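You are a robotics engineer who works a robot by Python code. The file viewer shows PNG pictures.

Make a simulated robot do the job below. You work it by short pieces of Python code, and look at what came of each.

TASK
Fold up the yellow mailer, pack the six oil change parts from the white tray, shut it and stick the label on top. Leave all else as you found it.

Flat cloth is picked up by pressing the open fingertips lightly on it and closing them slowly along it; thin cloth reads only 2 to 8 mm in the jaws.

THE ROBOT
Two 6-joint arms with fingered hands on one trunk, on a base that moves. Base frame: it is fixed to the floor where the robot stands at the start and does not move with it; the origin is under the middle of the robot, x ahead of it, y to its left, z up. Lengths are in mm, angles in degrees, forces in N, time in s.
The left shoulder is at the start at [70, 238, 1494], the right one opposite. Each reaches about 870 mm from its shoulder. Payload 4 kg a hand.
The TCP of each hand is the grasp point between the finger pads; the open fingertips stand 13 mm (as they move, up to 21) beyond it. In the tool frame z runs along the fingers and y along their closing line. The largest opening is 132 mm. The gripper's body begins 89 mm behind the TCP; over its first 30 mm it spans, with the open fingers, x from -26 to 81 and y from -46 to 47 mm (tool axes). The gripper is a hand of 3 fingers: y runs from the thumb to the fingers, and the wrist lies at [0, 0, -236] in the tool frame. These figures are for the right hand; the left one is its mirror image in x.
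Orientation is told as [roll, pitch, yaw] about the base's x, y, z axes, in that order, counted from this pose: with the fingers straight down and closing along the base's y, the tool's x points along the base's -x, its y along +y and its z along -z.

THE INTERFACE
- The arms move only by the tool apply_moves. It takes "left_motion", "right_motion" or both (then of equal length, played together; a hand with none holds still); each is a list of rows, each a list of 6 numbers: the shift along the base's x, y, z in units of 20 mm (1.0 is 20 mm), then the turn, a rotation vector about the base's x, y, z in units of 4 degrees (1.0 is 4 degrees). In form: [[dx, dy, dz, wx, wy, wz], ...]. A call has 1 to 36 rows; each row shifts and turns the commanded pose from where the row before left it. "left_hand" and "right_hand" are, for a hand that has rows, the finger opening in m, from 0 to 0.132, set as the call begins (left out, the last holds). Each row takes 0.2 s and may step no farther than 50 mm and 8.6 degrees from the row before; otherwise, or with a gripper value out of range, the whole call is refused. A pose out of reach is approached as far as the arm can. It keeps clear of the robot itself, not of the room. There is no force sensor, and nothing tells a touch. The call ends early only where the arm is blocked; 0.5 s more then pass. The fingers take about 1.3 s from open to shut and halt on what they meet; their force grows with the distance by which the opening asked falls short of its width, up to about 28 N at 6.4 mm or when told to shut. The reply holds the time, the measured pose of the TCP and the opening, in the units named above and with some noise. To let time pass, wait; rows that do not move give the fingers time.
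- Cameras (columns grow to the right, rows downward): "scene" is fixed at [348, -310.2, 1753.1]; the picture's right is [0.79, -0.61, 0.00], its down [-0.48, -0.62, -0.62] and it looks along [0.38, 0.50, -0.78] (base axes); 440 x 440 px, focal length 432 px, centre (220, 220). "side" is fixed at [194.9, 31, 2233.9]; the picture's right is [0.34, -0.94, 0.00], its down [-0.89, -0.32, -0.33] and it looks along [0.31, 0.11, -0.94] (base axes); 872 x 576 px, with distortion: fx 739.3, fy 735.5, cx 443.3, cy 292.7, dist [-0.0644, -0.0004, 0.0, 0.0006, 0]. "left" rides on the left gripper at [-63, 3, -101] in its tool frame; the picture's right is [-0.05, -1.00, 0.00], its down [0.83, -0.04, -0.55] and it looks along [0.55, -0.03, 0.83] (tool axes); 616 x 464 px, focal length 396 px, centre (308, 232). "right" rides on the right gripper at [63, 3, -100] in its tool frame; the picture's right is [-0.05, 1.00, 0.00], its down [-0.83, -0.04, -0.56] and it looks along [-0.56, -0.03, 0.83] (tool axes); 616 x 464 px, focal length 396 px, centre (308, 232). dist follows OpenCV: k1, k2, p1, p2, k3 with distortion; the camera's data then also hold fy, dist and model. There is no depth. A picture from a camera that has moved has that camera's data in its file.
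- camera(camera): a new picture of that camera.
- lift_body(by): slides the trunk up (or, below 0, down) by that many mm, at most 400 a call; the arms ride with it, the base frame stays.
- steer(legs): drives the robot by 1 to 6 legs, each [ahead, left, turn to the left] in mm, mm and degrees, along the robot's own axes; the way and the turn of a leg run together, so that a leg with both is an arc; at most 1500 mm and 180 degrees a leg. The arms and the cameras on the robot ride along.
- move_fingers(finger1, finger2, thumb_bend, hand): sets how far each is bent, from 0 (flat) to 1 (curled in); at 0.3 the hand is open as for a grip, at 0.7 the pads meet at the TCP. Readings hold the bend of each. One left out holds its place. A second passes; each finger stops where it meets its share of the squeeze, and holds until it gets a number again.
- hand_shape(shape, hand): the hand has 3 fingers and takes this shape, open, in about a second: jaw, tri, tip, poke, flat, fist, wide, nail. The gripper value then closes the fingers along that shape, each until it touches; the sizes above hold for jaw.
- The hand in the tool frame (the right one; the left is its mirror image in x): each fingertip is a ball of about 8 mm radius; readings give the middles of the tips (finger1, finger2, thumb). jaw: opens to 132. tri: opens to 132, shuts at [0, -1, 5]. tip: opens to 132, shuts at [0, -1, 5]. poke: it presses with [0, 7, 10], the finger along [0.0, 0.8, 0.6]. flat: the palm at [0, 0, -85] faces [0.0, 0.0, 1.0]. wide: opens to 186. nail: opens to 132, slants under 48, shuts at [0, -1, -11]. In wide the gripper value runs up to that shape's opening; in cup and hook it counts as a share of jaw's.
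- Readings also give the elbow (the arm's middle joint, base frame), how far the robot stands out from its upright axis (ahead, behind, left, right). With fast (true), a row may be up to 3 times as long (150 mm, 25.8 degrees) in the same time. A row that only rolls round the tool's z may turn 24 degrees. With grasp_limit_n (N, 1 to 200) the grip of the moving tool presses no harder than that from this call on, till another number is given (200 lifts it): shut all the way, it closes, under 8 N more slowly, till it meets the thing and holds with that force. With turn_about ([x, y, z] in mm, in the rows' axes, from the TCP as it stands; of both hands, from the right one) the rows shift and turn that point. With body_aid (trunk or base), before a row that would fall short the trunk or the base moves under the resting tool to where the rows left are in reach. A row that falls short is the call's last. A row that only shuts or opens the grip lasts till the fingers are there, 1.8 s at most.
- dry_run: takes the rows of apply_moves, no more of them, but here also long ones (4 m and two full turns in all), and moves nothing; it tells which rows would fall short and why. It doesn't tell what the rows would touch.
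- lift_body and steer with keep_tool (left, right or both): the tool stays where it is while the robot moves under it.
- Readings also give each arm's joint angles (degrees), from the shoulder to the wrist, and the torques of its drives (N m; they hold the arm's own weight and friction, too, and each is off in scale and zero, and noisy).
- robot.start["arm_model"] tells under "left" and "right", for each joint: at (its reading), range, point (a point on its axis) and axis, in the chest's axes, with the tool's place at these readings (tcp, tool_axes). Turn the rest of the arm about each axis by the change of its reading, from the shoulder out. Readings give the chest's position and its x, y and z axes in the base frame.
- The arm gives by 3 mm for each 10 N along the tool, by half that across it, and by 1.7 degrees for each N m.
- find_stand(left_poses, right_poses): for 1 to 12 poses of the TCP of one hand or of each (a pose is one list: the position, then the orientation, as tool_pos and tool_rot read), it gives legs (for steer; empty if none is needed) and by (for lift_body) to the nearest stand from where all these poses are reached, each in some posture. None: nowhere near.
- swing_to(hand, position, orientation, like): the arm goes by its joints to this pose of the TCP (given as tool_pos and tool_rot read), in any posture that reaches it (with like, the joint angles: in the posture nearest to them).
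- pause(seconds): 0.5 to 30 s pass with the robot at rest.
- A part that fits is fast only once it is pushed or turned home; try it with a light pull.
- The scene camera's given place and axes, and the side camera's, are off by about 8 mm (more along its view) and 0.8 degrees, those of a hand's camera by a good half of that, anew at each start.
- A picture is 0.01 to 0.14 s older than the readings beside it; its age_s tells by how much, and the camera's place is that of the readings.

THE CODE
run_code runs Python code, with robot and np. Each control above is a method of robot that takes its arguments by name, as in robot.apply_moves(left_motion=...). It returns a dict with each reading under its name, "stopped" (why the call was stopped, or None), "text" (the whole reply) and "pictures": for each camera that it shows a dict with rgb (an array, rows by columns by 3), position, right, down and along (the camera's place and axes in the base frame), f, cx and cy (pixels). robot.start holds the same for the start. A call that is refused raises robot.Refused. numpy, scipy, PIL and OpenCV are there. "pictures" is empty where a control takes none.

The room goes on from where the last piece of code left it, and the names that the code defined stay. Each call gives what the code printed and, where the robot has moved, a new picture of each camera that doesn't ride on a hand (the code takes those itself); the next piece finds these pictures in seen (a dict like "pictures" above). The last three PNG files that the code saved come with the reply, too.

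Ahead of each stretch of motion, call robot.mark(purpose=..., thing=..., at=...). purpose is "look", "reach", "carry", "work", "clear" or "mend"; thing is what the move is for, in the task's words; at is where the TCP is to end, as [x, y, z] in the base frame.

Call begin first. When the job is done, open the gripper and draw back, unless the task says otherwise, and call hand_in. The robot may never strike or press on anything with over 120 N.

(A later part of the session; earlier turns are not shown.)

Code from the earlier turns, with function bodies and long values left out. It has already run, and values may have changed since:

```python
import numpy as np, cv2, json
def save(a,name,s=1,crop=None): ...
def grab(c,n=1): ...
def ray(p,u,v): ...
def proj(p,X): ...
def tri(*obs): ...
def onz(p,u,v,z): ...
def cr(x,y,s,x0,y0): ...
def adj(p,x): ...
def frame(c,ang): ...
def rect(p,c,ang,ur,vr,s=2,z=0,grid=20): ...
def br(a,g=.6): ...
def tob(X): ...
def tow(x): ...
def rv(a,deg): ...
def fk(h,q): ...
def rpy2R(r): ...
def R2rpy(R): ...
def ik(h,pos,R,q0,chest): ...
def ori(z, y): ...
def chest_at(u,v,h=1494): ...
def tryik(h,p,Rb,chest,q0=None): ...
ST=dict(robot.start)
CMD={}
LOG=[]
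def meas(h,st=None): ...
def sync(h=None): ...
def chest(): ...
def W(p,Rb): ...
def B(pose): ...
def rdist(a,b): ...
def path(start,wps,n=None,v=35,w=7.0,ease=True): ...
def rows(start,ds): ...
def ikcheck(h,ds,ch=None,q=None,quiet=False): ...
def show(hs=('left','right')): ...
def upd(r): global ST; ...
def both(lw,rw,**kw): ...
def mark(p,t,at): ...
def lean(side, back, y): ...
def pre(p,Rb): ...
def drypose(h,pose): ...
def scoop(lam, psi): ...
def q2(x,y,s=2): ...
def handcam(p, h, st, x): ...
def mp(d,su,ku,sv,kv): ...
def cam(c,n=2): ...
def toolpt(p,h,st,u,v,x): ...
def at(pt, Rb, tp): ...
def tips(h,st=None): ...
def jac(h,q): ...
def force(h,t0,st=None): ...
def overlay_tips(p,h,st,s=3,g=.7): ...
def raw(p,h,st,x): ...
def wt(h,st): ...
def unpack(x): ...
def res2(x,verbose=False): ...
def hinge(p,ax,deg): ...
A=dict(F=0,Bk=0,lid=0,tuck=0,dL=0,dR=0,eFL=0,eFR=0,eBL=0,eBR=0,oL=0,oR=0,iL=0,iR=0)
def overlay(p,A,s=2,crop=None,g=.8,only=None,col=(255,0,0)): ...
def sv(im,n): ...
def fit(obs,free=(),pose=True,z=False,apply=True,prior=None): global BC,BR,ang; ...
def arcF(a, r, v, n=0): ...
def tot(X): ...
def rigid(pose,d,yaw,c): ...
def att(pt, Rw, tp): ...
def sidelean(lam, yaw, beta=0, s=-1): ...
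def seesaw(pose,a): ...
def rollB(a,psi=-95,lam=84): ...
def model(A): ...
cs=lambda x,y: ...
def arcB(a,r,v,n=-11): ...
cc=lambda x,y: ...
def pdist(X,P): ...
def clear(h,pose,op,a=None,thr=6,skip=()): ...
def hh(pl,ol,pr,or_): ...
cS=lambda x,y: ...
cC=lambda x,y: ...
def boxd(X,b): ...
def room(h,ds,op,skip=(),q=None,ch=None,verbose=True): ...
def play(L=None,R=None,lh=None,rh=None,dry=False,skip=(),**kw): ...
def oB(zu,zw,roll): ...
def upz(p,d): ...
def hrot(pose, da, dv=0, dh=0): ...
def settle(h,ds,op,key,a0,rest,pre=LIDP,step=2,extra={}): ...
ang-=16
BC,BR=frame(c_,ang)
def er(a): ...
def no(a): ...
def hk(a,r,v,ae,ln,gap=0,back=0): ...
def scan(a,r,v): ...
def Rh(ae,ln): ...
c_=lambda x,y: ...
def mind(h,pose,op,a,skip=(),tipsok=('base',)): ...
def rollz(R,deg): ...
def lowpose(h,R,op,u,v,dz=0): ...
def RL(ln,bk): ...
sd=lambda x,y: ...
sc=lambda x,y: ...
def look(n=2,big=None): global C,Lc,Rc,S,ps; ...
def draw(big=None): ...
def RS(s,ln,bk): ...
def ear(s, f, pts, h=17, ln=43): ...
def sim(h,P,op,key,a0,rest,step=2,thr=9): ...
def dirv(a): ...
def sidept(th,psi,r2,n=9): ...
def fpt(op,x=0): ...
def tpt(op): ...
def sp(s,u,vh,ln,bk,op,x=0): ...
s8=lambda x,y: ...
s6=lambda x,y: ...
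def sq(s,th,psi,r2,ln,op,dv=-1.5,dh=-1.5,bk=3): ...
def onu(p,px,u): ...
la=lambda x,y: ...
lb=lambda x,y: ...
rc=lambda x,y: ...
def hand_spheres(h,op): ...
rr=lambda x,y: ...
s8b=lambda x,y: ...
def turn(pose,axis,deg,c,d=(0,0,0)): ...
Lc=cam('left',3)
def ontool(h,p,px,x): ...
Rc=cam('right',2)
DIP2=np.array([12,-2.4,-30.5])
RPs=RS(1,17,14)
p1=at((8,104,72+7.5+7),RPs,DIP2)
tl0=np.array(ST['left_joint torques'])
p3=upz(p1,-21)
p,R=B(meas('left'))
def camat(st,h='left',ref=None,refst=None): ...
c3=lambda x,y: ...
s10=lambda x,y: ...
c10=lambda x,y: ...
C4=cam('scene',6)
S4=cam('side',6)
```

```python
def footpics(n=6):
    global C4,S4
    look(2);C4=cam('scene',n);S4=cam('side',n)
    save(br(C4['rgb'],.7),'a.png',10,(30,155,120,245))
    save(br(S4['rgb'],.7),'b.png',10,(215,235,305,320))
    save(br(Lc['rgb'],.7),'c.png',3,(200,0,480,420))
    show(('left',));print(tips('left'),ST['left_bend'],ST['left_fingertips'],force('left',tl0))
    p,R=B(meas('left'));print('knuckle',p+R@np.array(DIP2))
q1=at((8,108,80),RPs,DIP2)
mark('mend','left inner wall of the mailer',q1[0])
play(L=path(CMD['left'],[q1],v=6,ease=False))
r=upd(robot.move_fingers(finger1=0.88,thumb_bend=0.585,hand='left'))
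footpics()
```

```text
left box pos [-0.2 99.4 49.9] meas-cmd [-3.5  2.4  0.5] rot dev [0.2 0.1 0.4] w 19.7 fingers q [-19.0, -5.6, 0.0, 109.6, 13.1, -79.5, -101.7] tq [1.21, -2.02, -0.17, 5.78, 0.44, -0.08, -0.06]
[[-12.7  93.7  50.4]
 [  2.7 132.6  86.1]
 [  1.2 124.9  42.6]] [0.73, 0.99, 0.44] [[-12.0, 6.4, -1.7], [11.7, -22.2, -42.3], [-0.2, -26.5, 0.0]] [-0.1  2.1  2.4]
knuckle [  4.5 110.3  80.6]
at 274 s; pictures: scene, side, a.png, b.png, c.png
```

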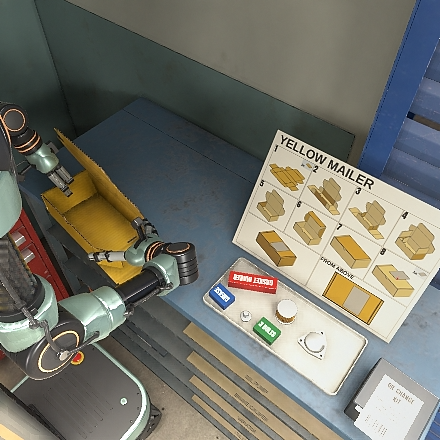

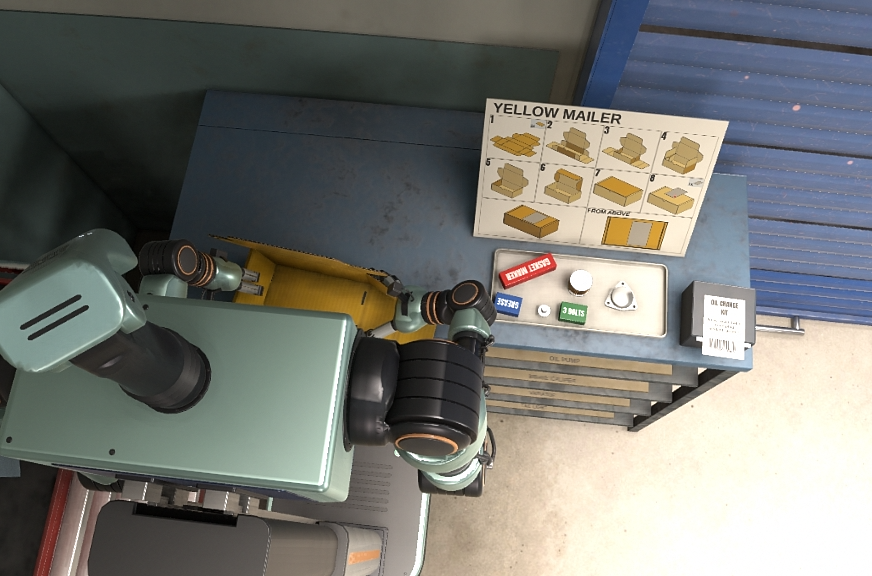

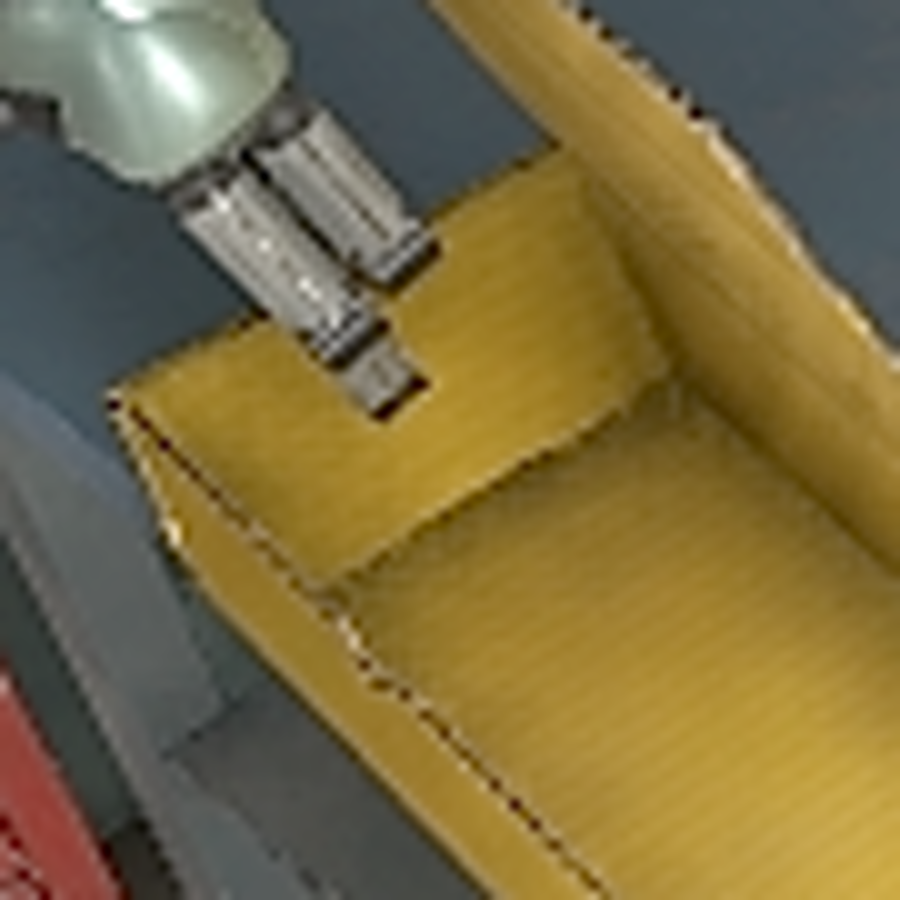

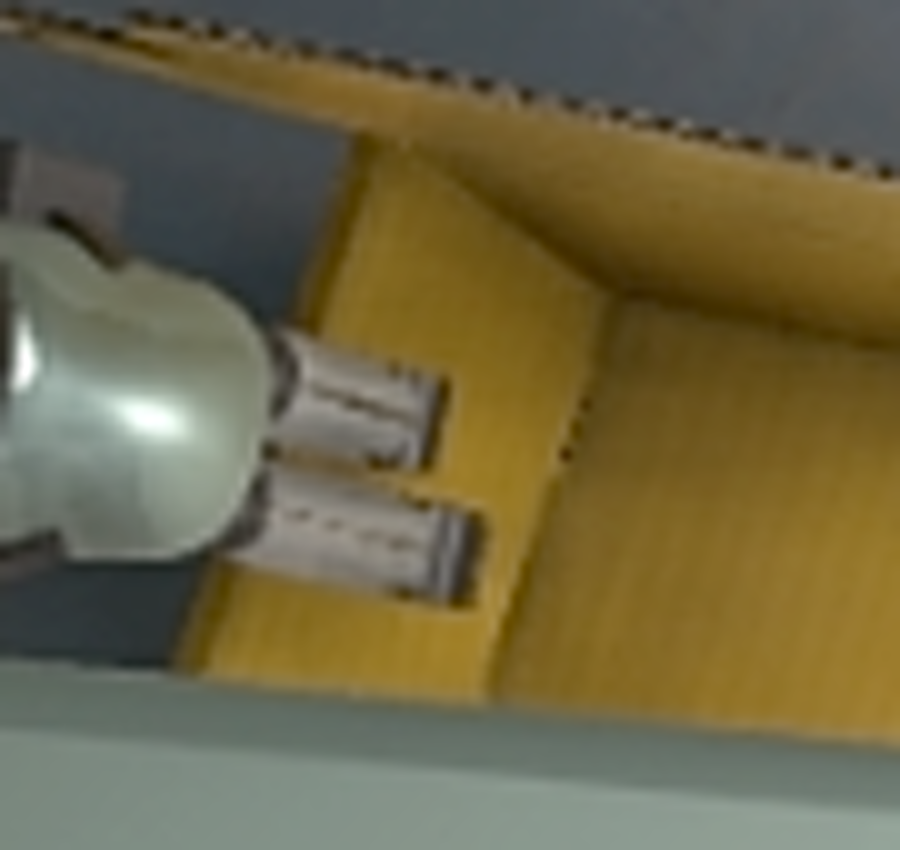

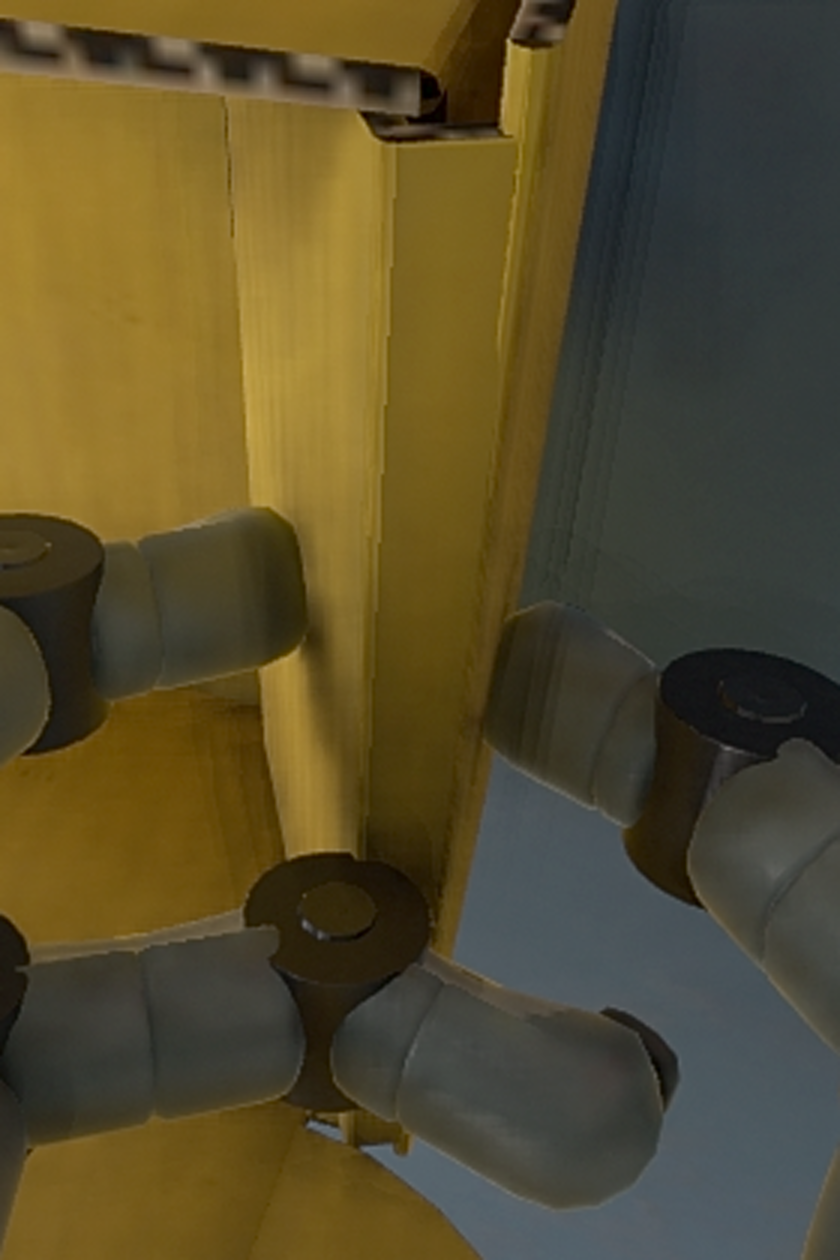

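```python
r=robot.camera(camera='left');print(r['text'][:600])
r=upd(robot.pause(seconds=0.5))
footpics()
```

```text
taken
left box pos [ 0.7 99.7 50.5] meas-cmd [-2.6  2.7  1.1] rot dev [0.4 0.  0.5] w 18.6 fingers q [-19.1, -5.7, 0.0, 109.7, 12.8, -79.5, -101.7] tq [1.28, -2.16, -0.15, 5.34, 0.53, -0.19, -0.08]
[[-11.7  93.9  50.9]
 [  3.5 132.8  86.8]
 [  2.2 124.1  41.2]] [0.73, 0.99, 0.44] [[-12.0, 6.4, -1.7], [11.7, -22.2, -42.3], [-0.6, -26.0, 2.3]] [-0.1  2.7  3.1]
knuckle [  5.3 110.5  81.2]
at 274 s; pictures: scene, side, a.png, b.png, c.png
```

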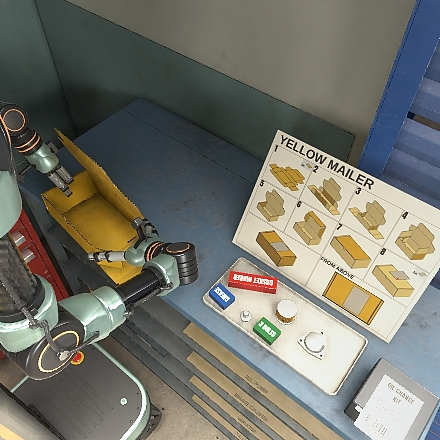

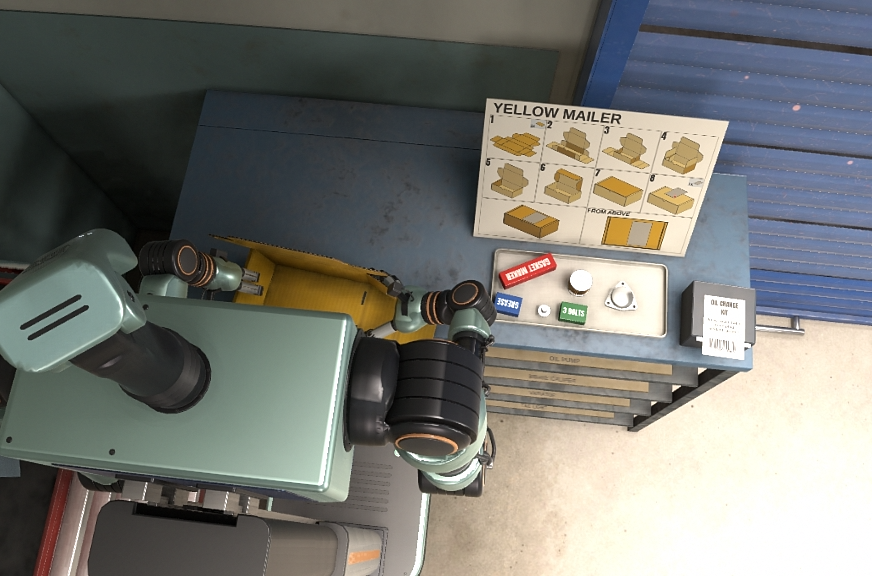

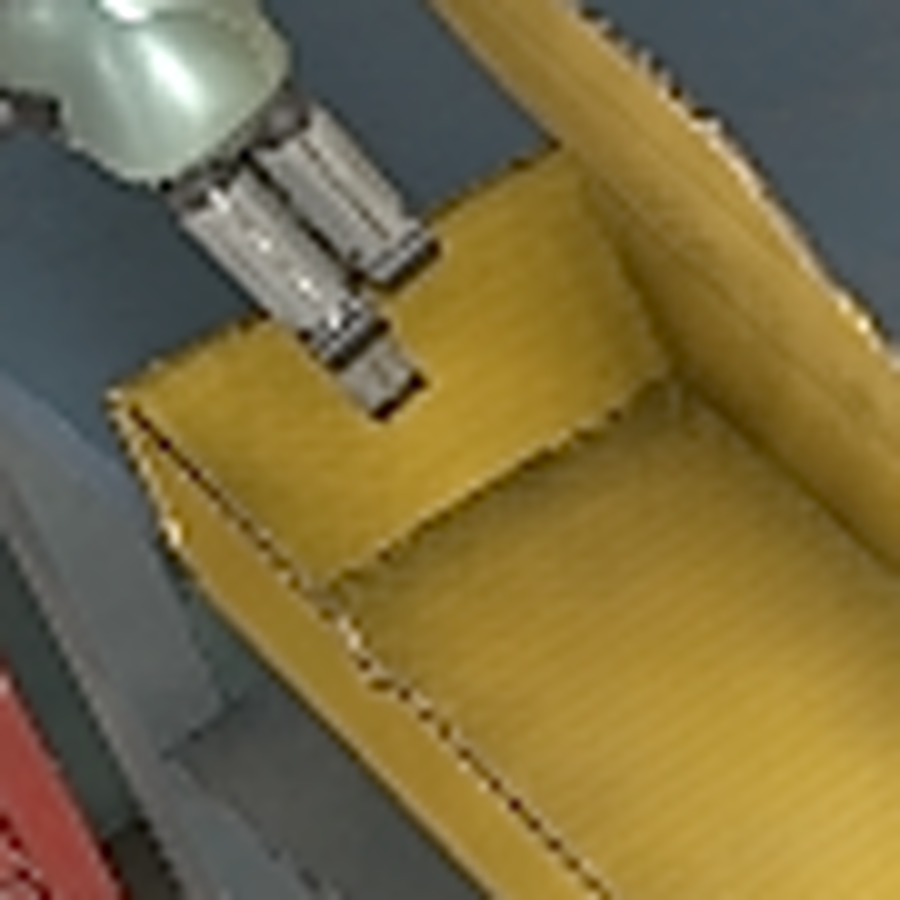

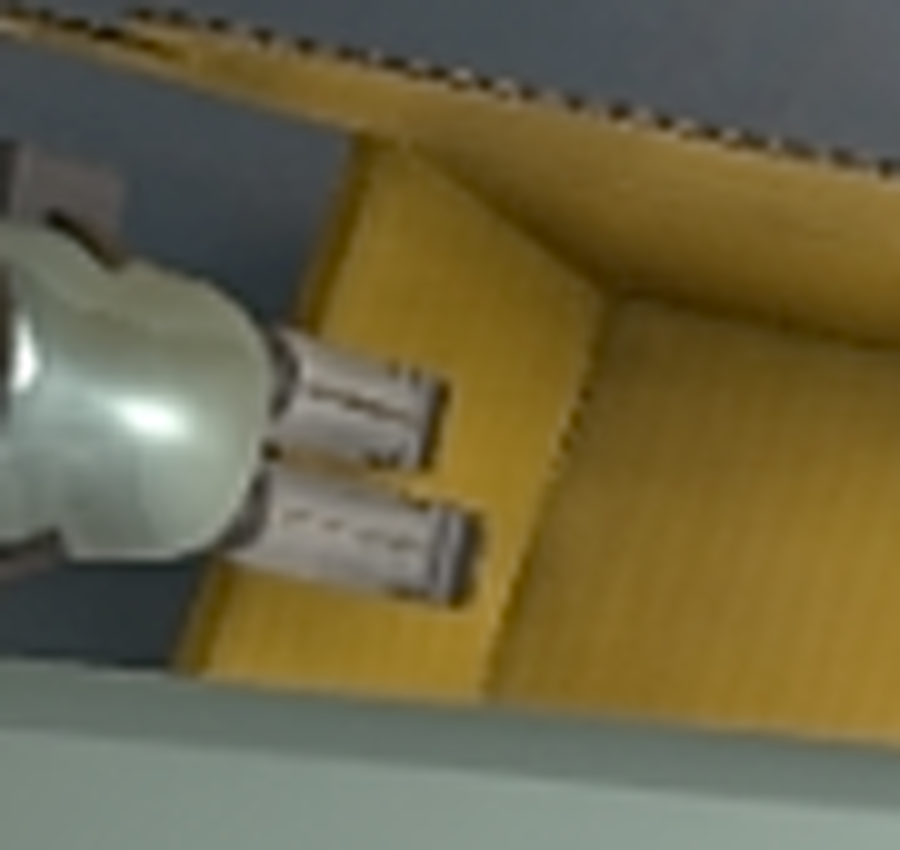

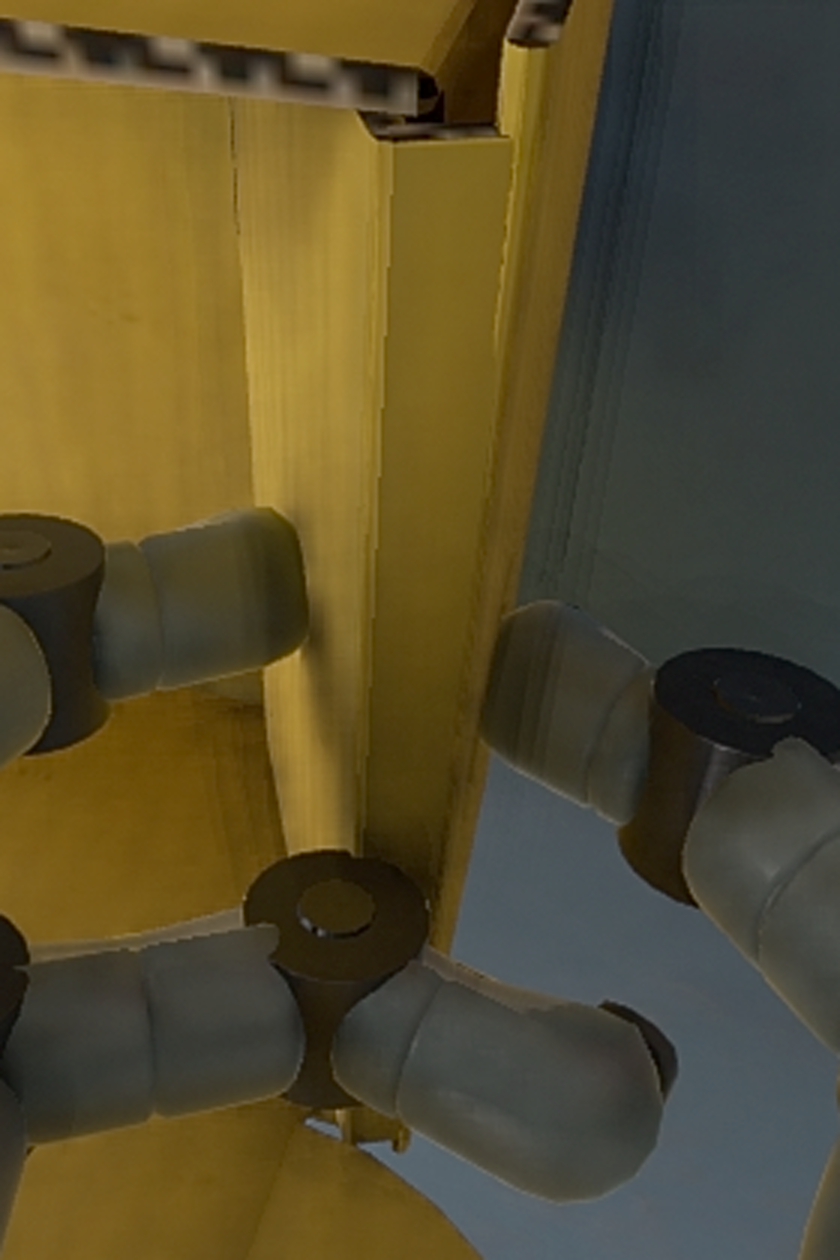

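```python
r=upd(robot.move_fingers(finger1=0.9,hand='left'));print(r['text'][:300])
footpics()
```

```text
time_s: 275.7
left_tool_pos: [512.6, 525.3, 932.5]
left_tool_rot: [16.2, 14.0, -172.1]
left_width: 11.5
left_shape: fingers
left_bend: [0.75, 1.0, 0.59]
left_fingertips: [[-11.1, 2.5, -3.0], [11.9, -22.7, -45.1], [0.1, -22.8, -0.9]]
left_joint angles: [-19.0, -5.5, 0.0, 109.4, 13.1, -79.3, -101.7]
l
left box pos [ 1.8 99.5 49.9] meas-cmd [-1.5  2.4  0.5] rot dev [0.3 0.  0.4] w 11.5 fingers q [-19.0, -5.5, 0.0, 109.4, 13.1, -79.3, -101.7] tq [1.15, -2.24, -0.15, 6.2, 1.18, -0.35, -0.07]
[[ -9.8  97.8  50.7]
 [  4.2 133.9  88.7]
 [  3.1 121.6  44.6]] [0.75, 1.0, 0.59] [[-11.1, 2.5, -3.0], [11.9, -22.7, -45.1], [0.1, -22.8, -0.9]] [ 1.3  4.  -0.5]
knuckle [  6.4 110.3  80.6]
at 276 s; pictures: scene, side, a.png, b.png, c.png
```

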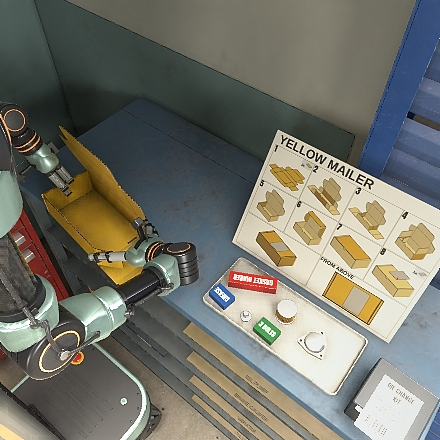

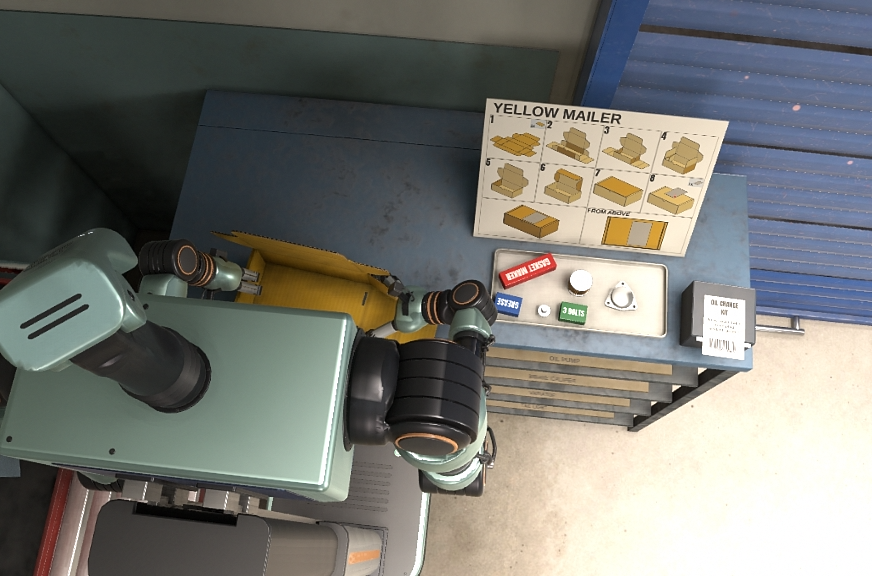

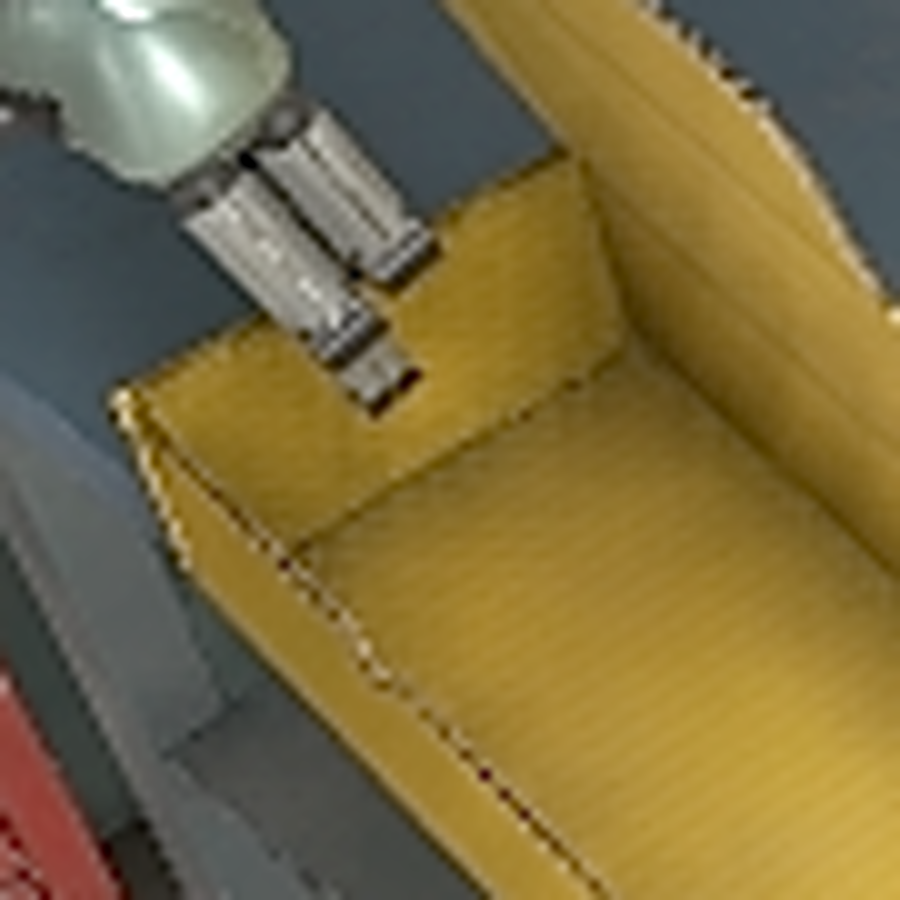

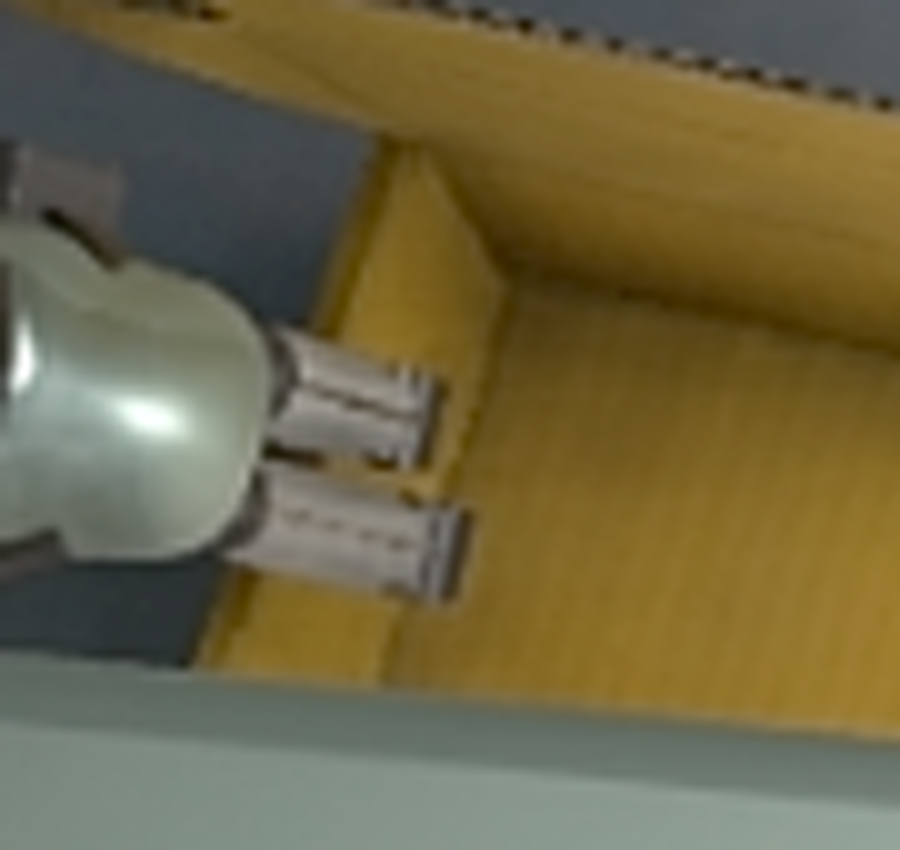

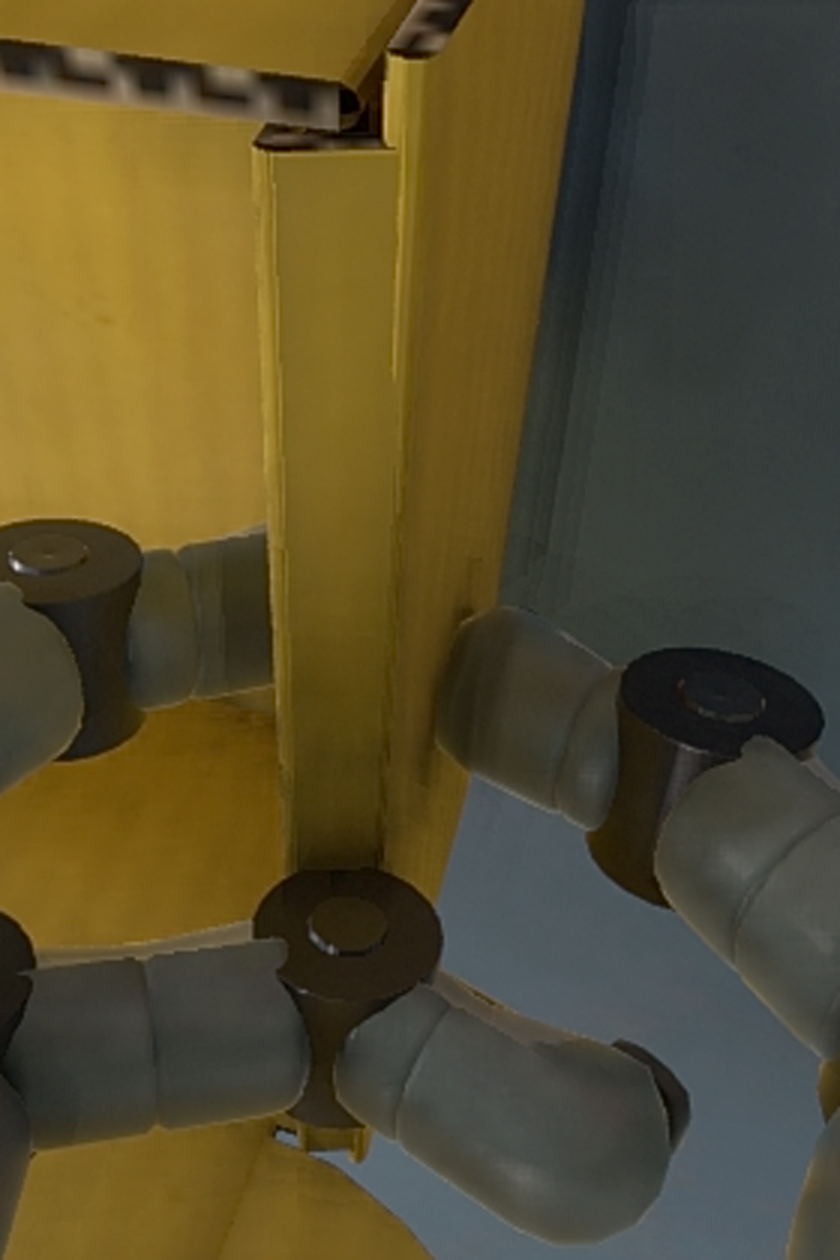

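```python
q=Lc
print([onu(q,c3(*x),-63.7).round(1) for x in((258,148),(392,148))],'F end',onu(q,c3(340,128),-66.7).round(1),onu(q,c3(340,85),-68.7).round(1),'outer top',onu(q,c3(405,55),-67.5).round(1))
print('prev F end',onu(camat(LOG[-2]),c3(415,113),-66.7).round(1))
X,e=tri((S4,*s10(505,278)),(C4,*c10(622,343)));print(tob(X).round(1),np.round(e,1),onu(S4,s10(505,278),60.6).round(1))
A.update(oL=90,iL=180,lid=5)
draw()
```

```text
[array([-63.7, 108.8,  79.1]), array([-63.7, 114.7,  77.5])] F end [-66.7 113.9  83.2] [-68.7 114.1  84.1] outer top [-67.5 115.   76.8]
prev F end [-66.7 115.9  78.7]
[ 59.6 101.3   7.7] [1.4 1.4] [ 60.6 100.8   9.2]
at 276 s; pictures: a.png, b.png, c.png
```

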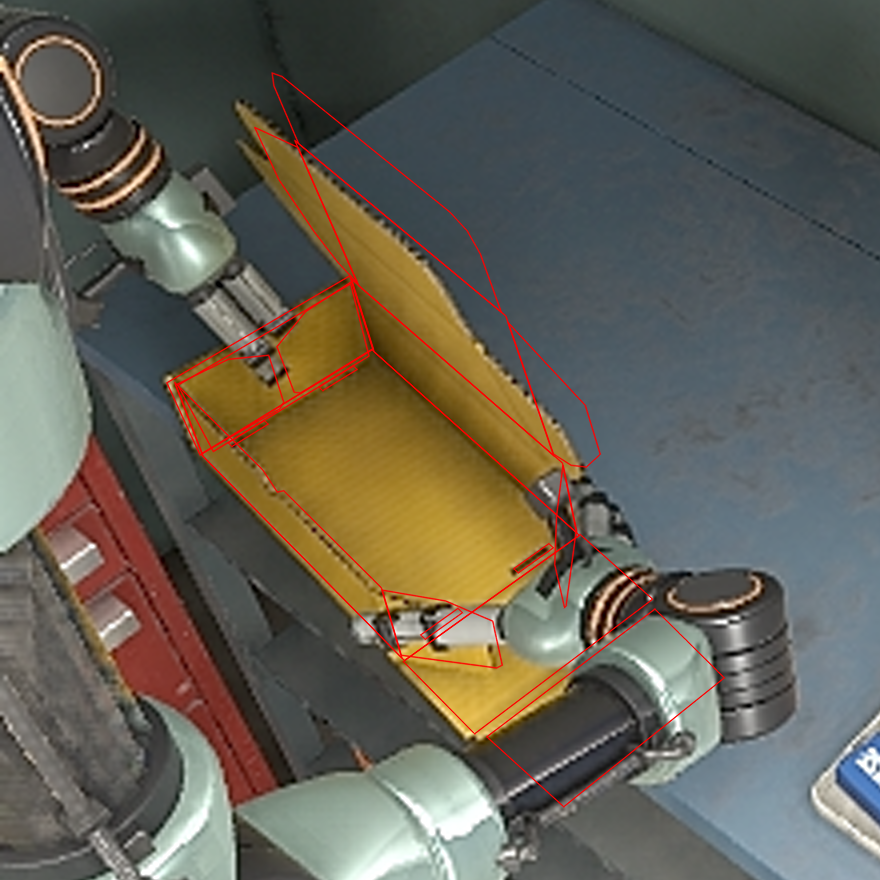

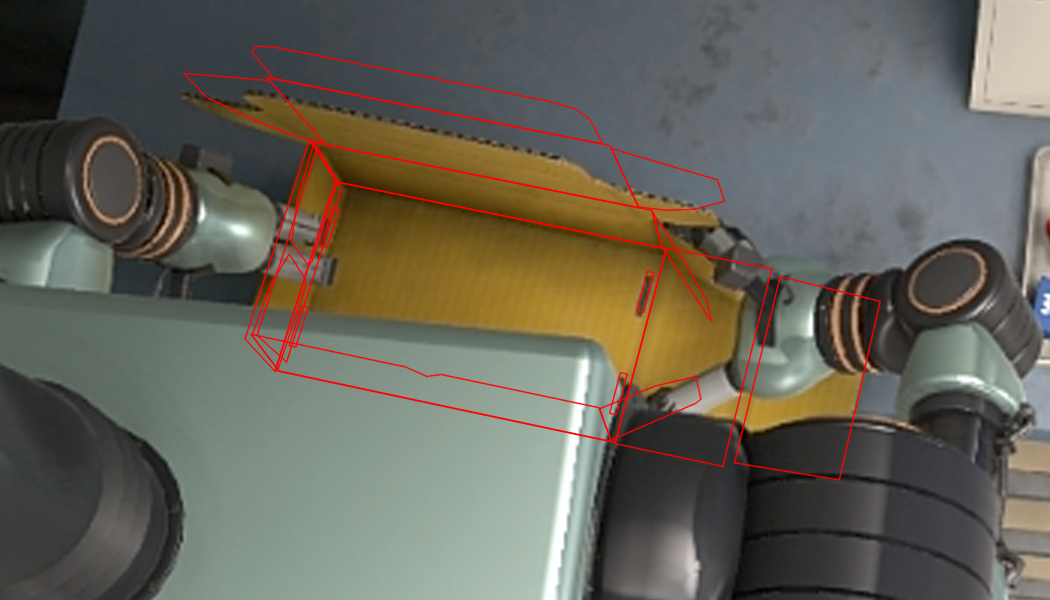

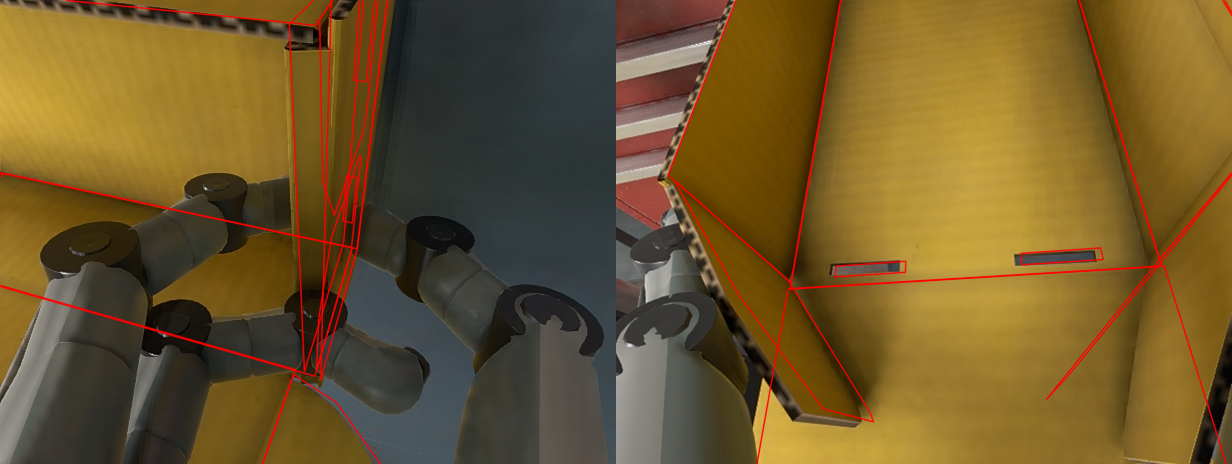

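```python
q2=turn(q1,(1,0,0),3,(0,110,47),(0,-0.5,-15))
p,R=B(q2);print(p,p+R@np.array(DIP2))
d=path(CMD['left'],[q2],v=5,ease=False);play(L=d,dry=True)
mark('work','left inner wall of the mailer',q2[0])
play(L=d)
footpics()
```

```text
[ 3.3 96.4 33.7] [  8.  105.8  64.9]
left room {}
left rows 4 ik err 0.0 margin 1 maxstep 2 end q [ -18.   -8.    0.  106.    9.  -77. -103.] []
every row is in reach

left box pos [  1.5 100.   44.9] meas-cmd [-1.7  3.6 11.2] rot dev [ 0.1 -0.6  0.3] w 10.9 fingers q [-19.3, -7.8, 0.0, 108.8, 8.5, -77.7, -103.0] tq [-4.28, -1.5, -0.09, -2.69, -0.35, -1.0, -0.11]
[[-11.7  99.2  46.2]
 [  2.9 132.1  88.6]
 [  2.3 119.7  41.5]] [0.75, 1.0, 0.59] [[-12.5, 1.9, -4.3], [12.1, -21.6, -48.3], [-0.3, -20.0, -1.2]] [-1.9  4.9 25.8]
knuckle [  5.9 109.3  76.1]
at 277 s; pictures: scene, side, a.png, b.png, c.png
```

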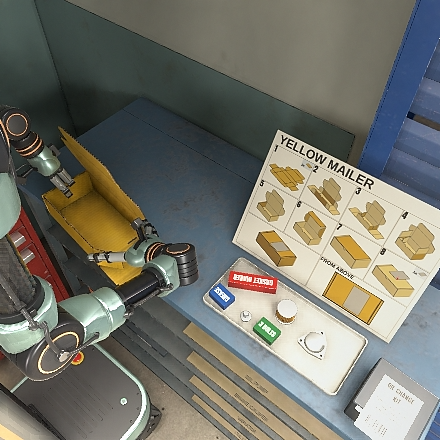

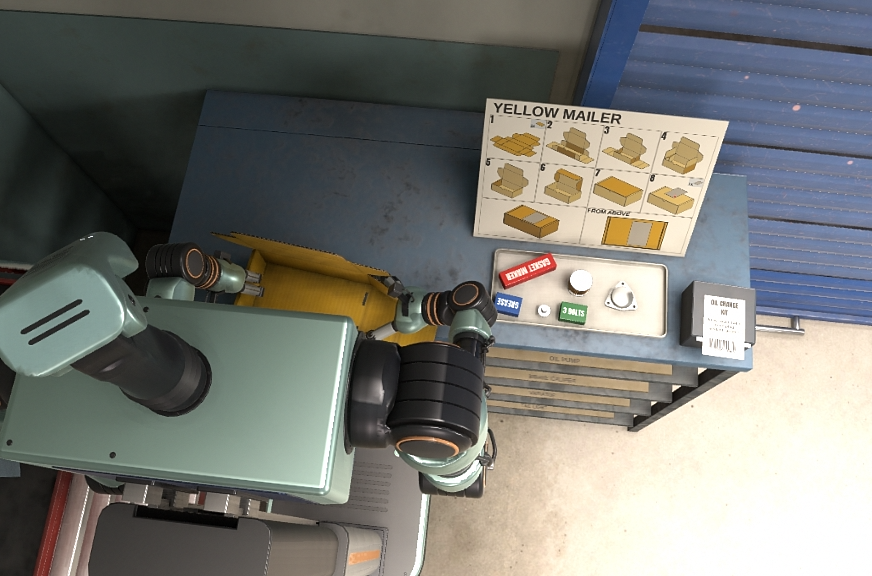

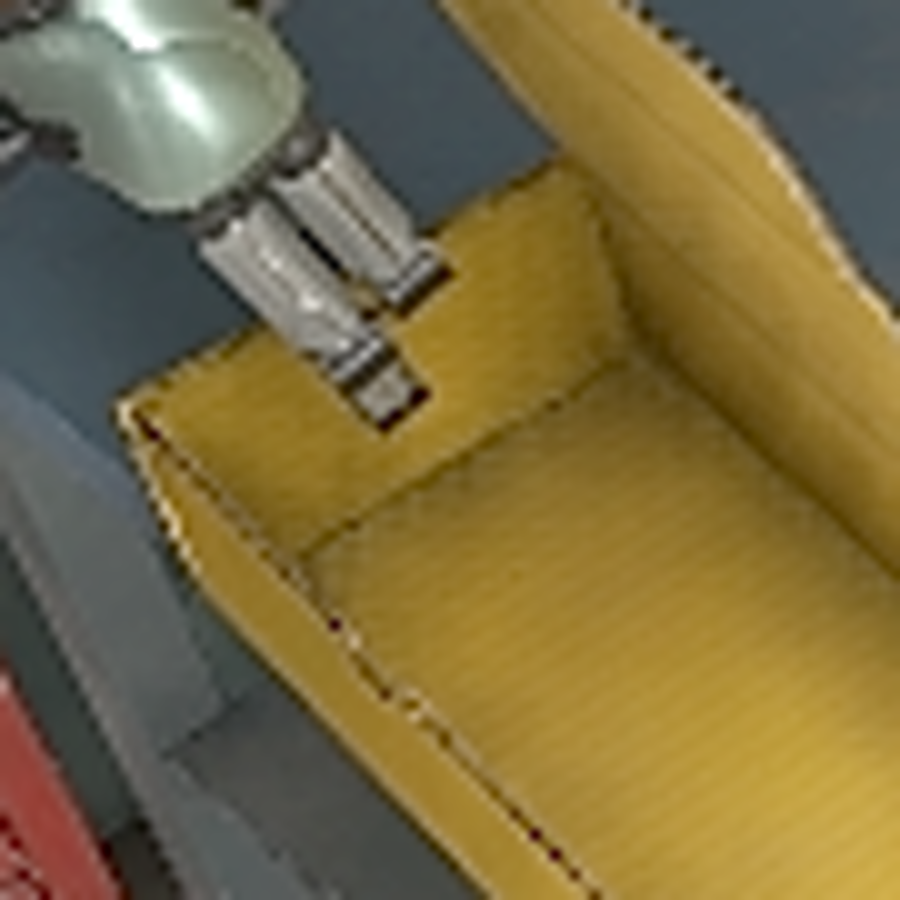

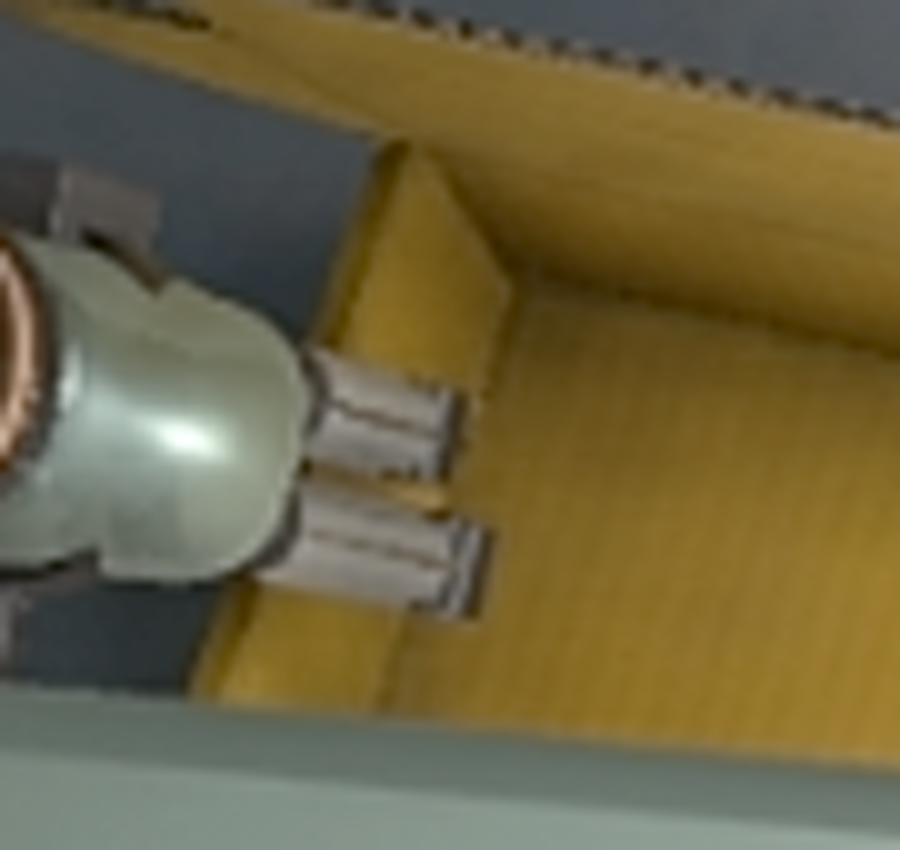

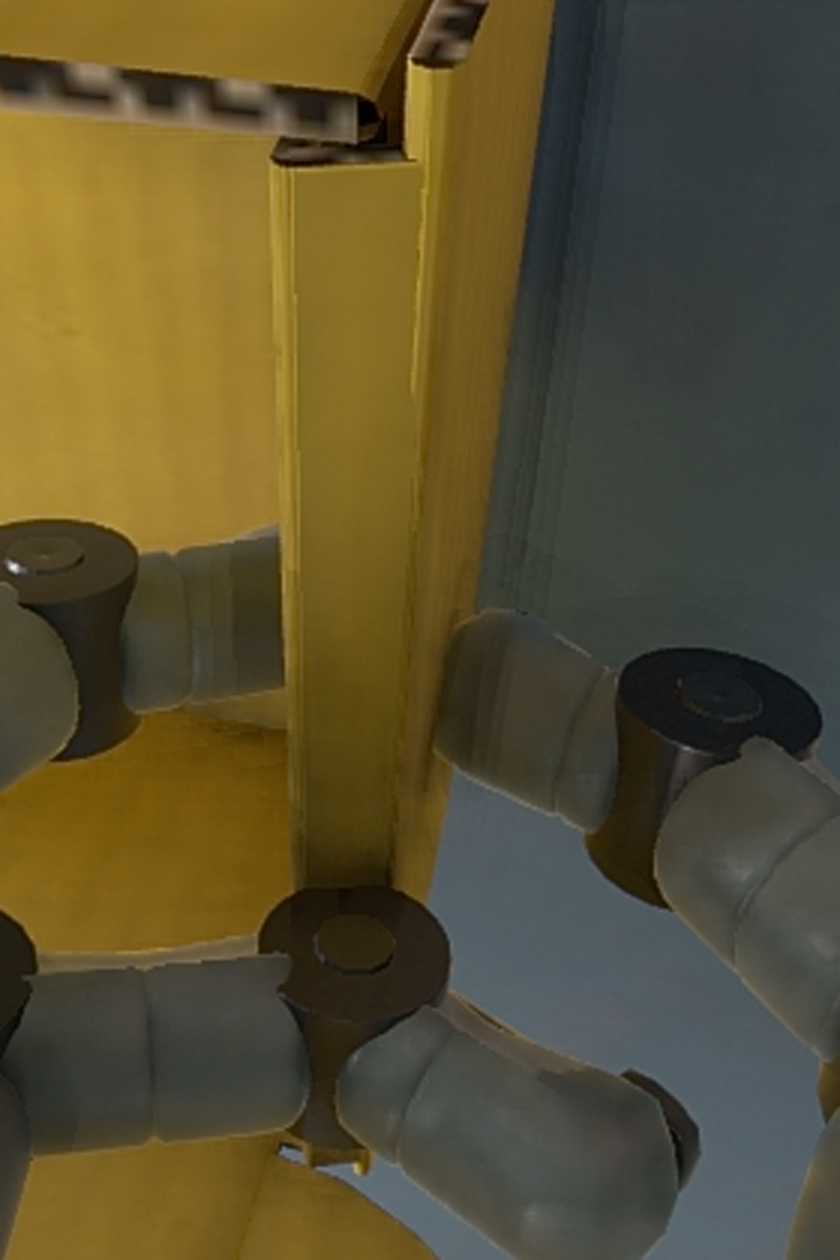

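```python
def prof(p,h,us,vs):
    U,V=np.meshgrid(us,vs,indexing='ij');X=np.stack([U.ravel(),V.ravel(),np.full(U.size,h)],1)@BR.T+BC
    uv=proj(p,X).reshape(*U.shape,2).astype(np.float32);g=p['rgb'].astype(np.float32)[...,:2].mean(2)
    return cv2.remap(g,uv[...,0],uv[...,1],cv2.INTER_CUBIC).mean(0)
import matplotlib;matplotlib.use('Agg');import matplotlib.pyplot as plt
```

```text
Traceback (most recent call last):
  File "code138", line 5, in <module>
    import matplotlib;matplotlib.use('Agg');import matplotlib.pyplot as plt
    ^^^^^^^^^^^^^^^^^
ModuleNotFoundError: No module named 'matplotlib'
at 277 s; pictures: none, as the robot has not moved
```

```python
C4=cam('scene',12);S4=cam('side',12)
vs=np.arange(92,116,1.5)
print(vs)
for nm,p,uss in(('side',S4,[(50,58),(25,45),(-45,-25)]),('scene',C4,[(50,58),(25,45),(-15,15),(-45,-25)])):
    for a,b in uss: print(nm,a,b,prof(p,0,np.linspace(a,b,20),vs).round().astype(int))
vs2=np.arange(-116,-96,1.5);print(vs2)
for nm,p in(('side',S4),('scene',C4),('right',Rc)):print(nm,prof(p,0,np.linspace(25,45,20),vs2).round().astype(int))
im=[rect(p,BC,ang,(-80,80),(70,130),s=6,z=0,grid=10) for p in(S4,C4)]
sv(br(np.hstack(im),.7),'a.png')
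```

```text
[ 92.   93.5  95.   96.5  98.   99.5 101.  102.5 104.  105.5 107.  108.5 110.  111.5 113.  114.5]
side 50 58 [41 41 42 42 38 35 38 48 56 58 60 62 65 68 70 72]
side 25 45 [62 61 61 61 59 58 59 57 46 46 62 80 81 82 85 84]
side -45 -25 [77 76 75 75 75 73 72 72 74 75 74 74 74 74 74 74]
scene 50 58 [54 53 53 54 54 51 47 45 46 53 59 62 62 62 63 64]
scene 25 45 [70 68 68 69 70 65 59 59 69 80 85 85 85 88 89 88]
scene -15 15 [ 81  79  77  77  77  74  68  61  64  80  98 107 107 106 105 104]
scene -45 -25 [84 81 79 78 79 79 72 60 57 67 79 82 81 81 82 81]
[-116.  -114.5 -113.  -111.5 -110.  -108.5 -107.  -105.5 -104.  -102.5 -101.   -99.5  -98.   -96.5]
side [ 94  94  99 102  80  54  51  81 113 119 118 117 116 117]
scene [114 120 128 136 115  63  41  83 138 155 147 141 138 137]
right [123 129 135 146  60  61  49 153 153 154 153 150 148 150]
at 277 s; pictures: a.png
```

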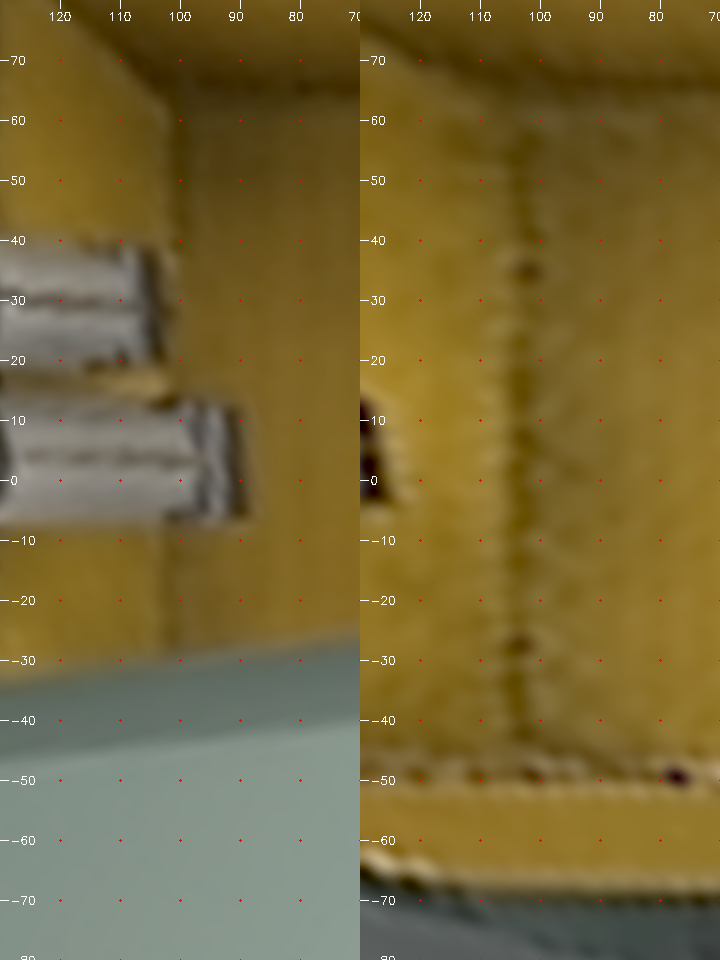

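```python
def p10(p,X,x0,y0,s=10): return ((proj(p,tow(np.array(X,float)))[0]-[x0,y0]+.5)*s-.5).round()
for X in((63.7,105.2,70),(67.5,113.8,70),(60.6,105.2,2.3),(60.6,101,5),(60.6,107.3,2.3),(-63.7,105.2,70),(-67.5,113.8,70)):
    print(X,p10(S4,X,215,235),p10(C4,X,30,155))
A.update(lid=14)
a=overlay(S4,A,16,crop=(240,240,285,310),only=('iL','oL','sL1','sL-1','base'),g=.6);b=cv2.resize(br(S4['rgb'],.6),None,fx=16,fy=16,interpolation=cv2.INTER_CUBIC)[240*16:310*16,240*16:285*16]
sv(np.hstack([a,b]),'a.png')
a=overlay(C4,A,14,crop=(38,165,100,220),only=('iL','oL','sL1','sL-1','base'),g=.6);b=cv2.resize(br(C4['rgb'],.6),None,fx=14,fy=14,interpolation=cv2.INTER_CUBIC)[165*14:220*14,38*14:100*14]
sv(np.hstack([a,b]),'b.png')
sv(overlay(Lc,A,2,only=('iL','oL','base','F','Bk')),'c.png')
```

```text
(63.7, 105.2, 70) [413. 142.] [579. 161.]
(67.5, 113.8, 70) [376. 115.] [572. 138.]
(60.6, 105.2, 2.3) [492. 286.] [625. 344.]
(60.6, 101, 5) [509. 286.] [632. 345.]
(60.6, 107.3, 2.3) [482. 284.] [621. 340.]
(-63.7, 105.2, 70) [212. 769.] [147. 415.]
(-67.5, 113.8, 70) [162. 779.] [115. 405.]
at 277 s; pictures: a.png, b.png, c.png
```

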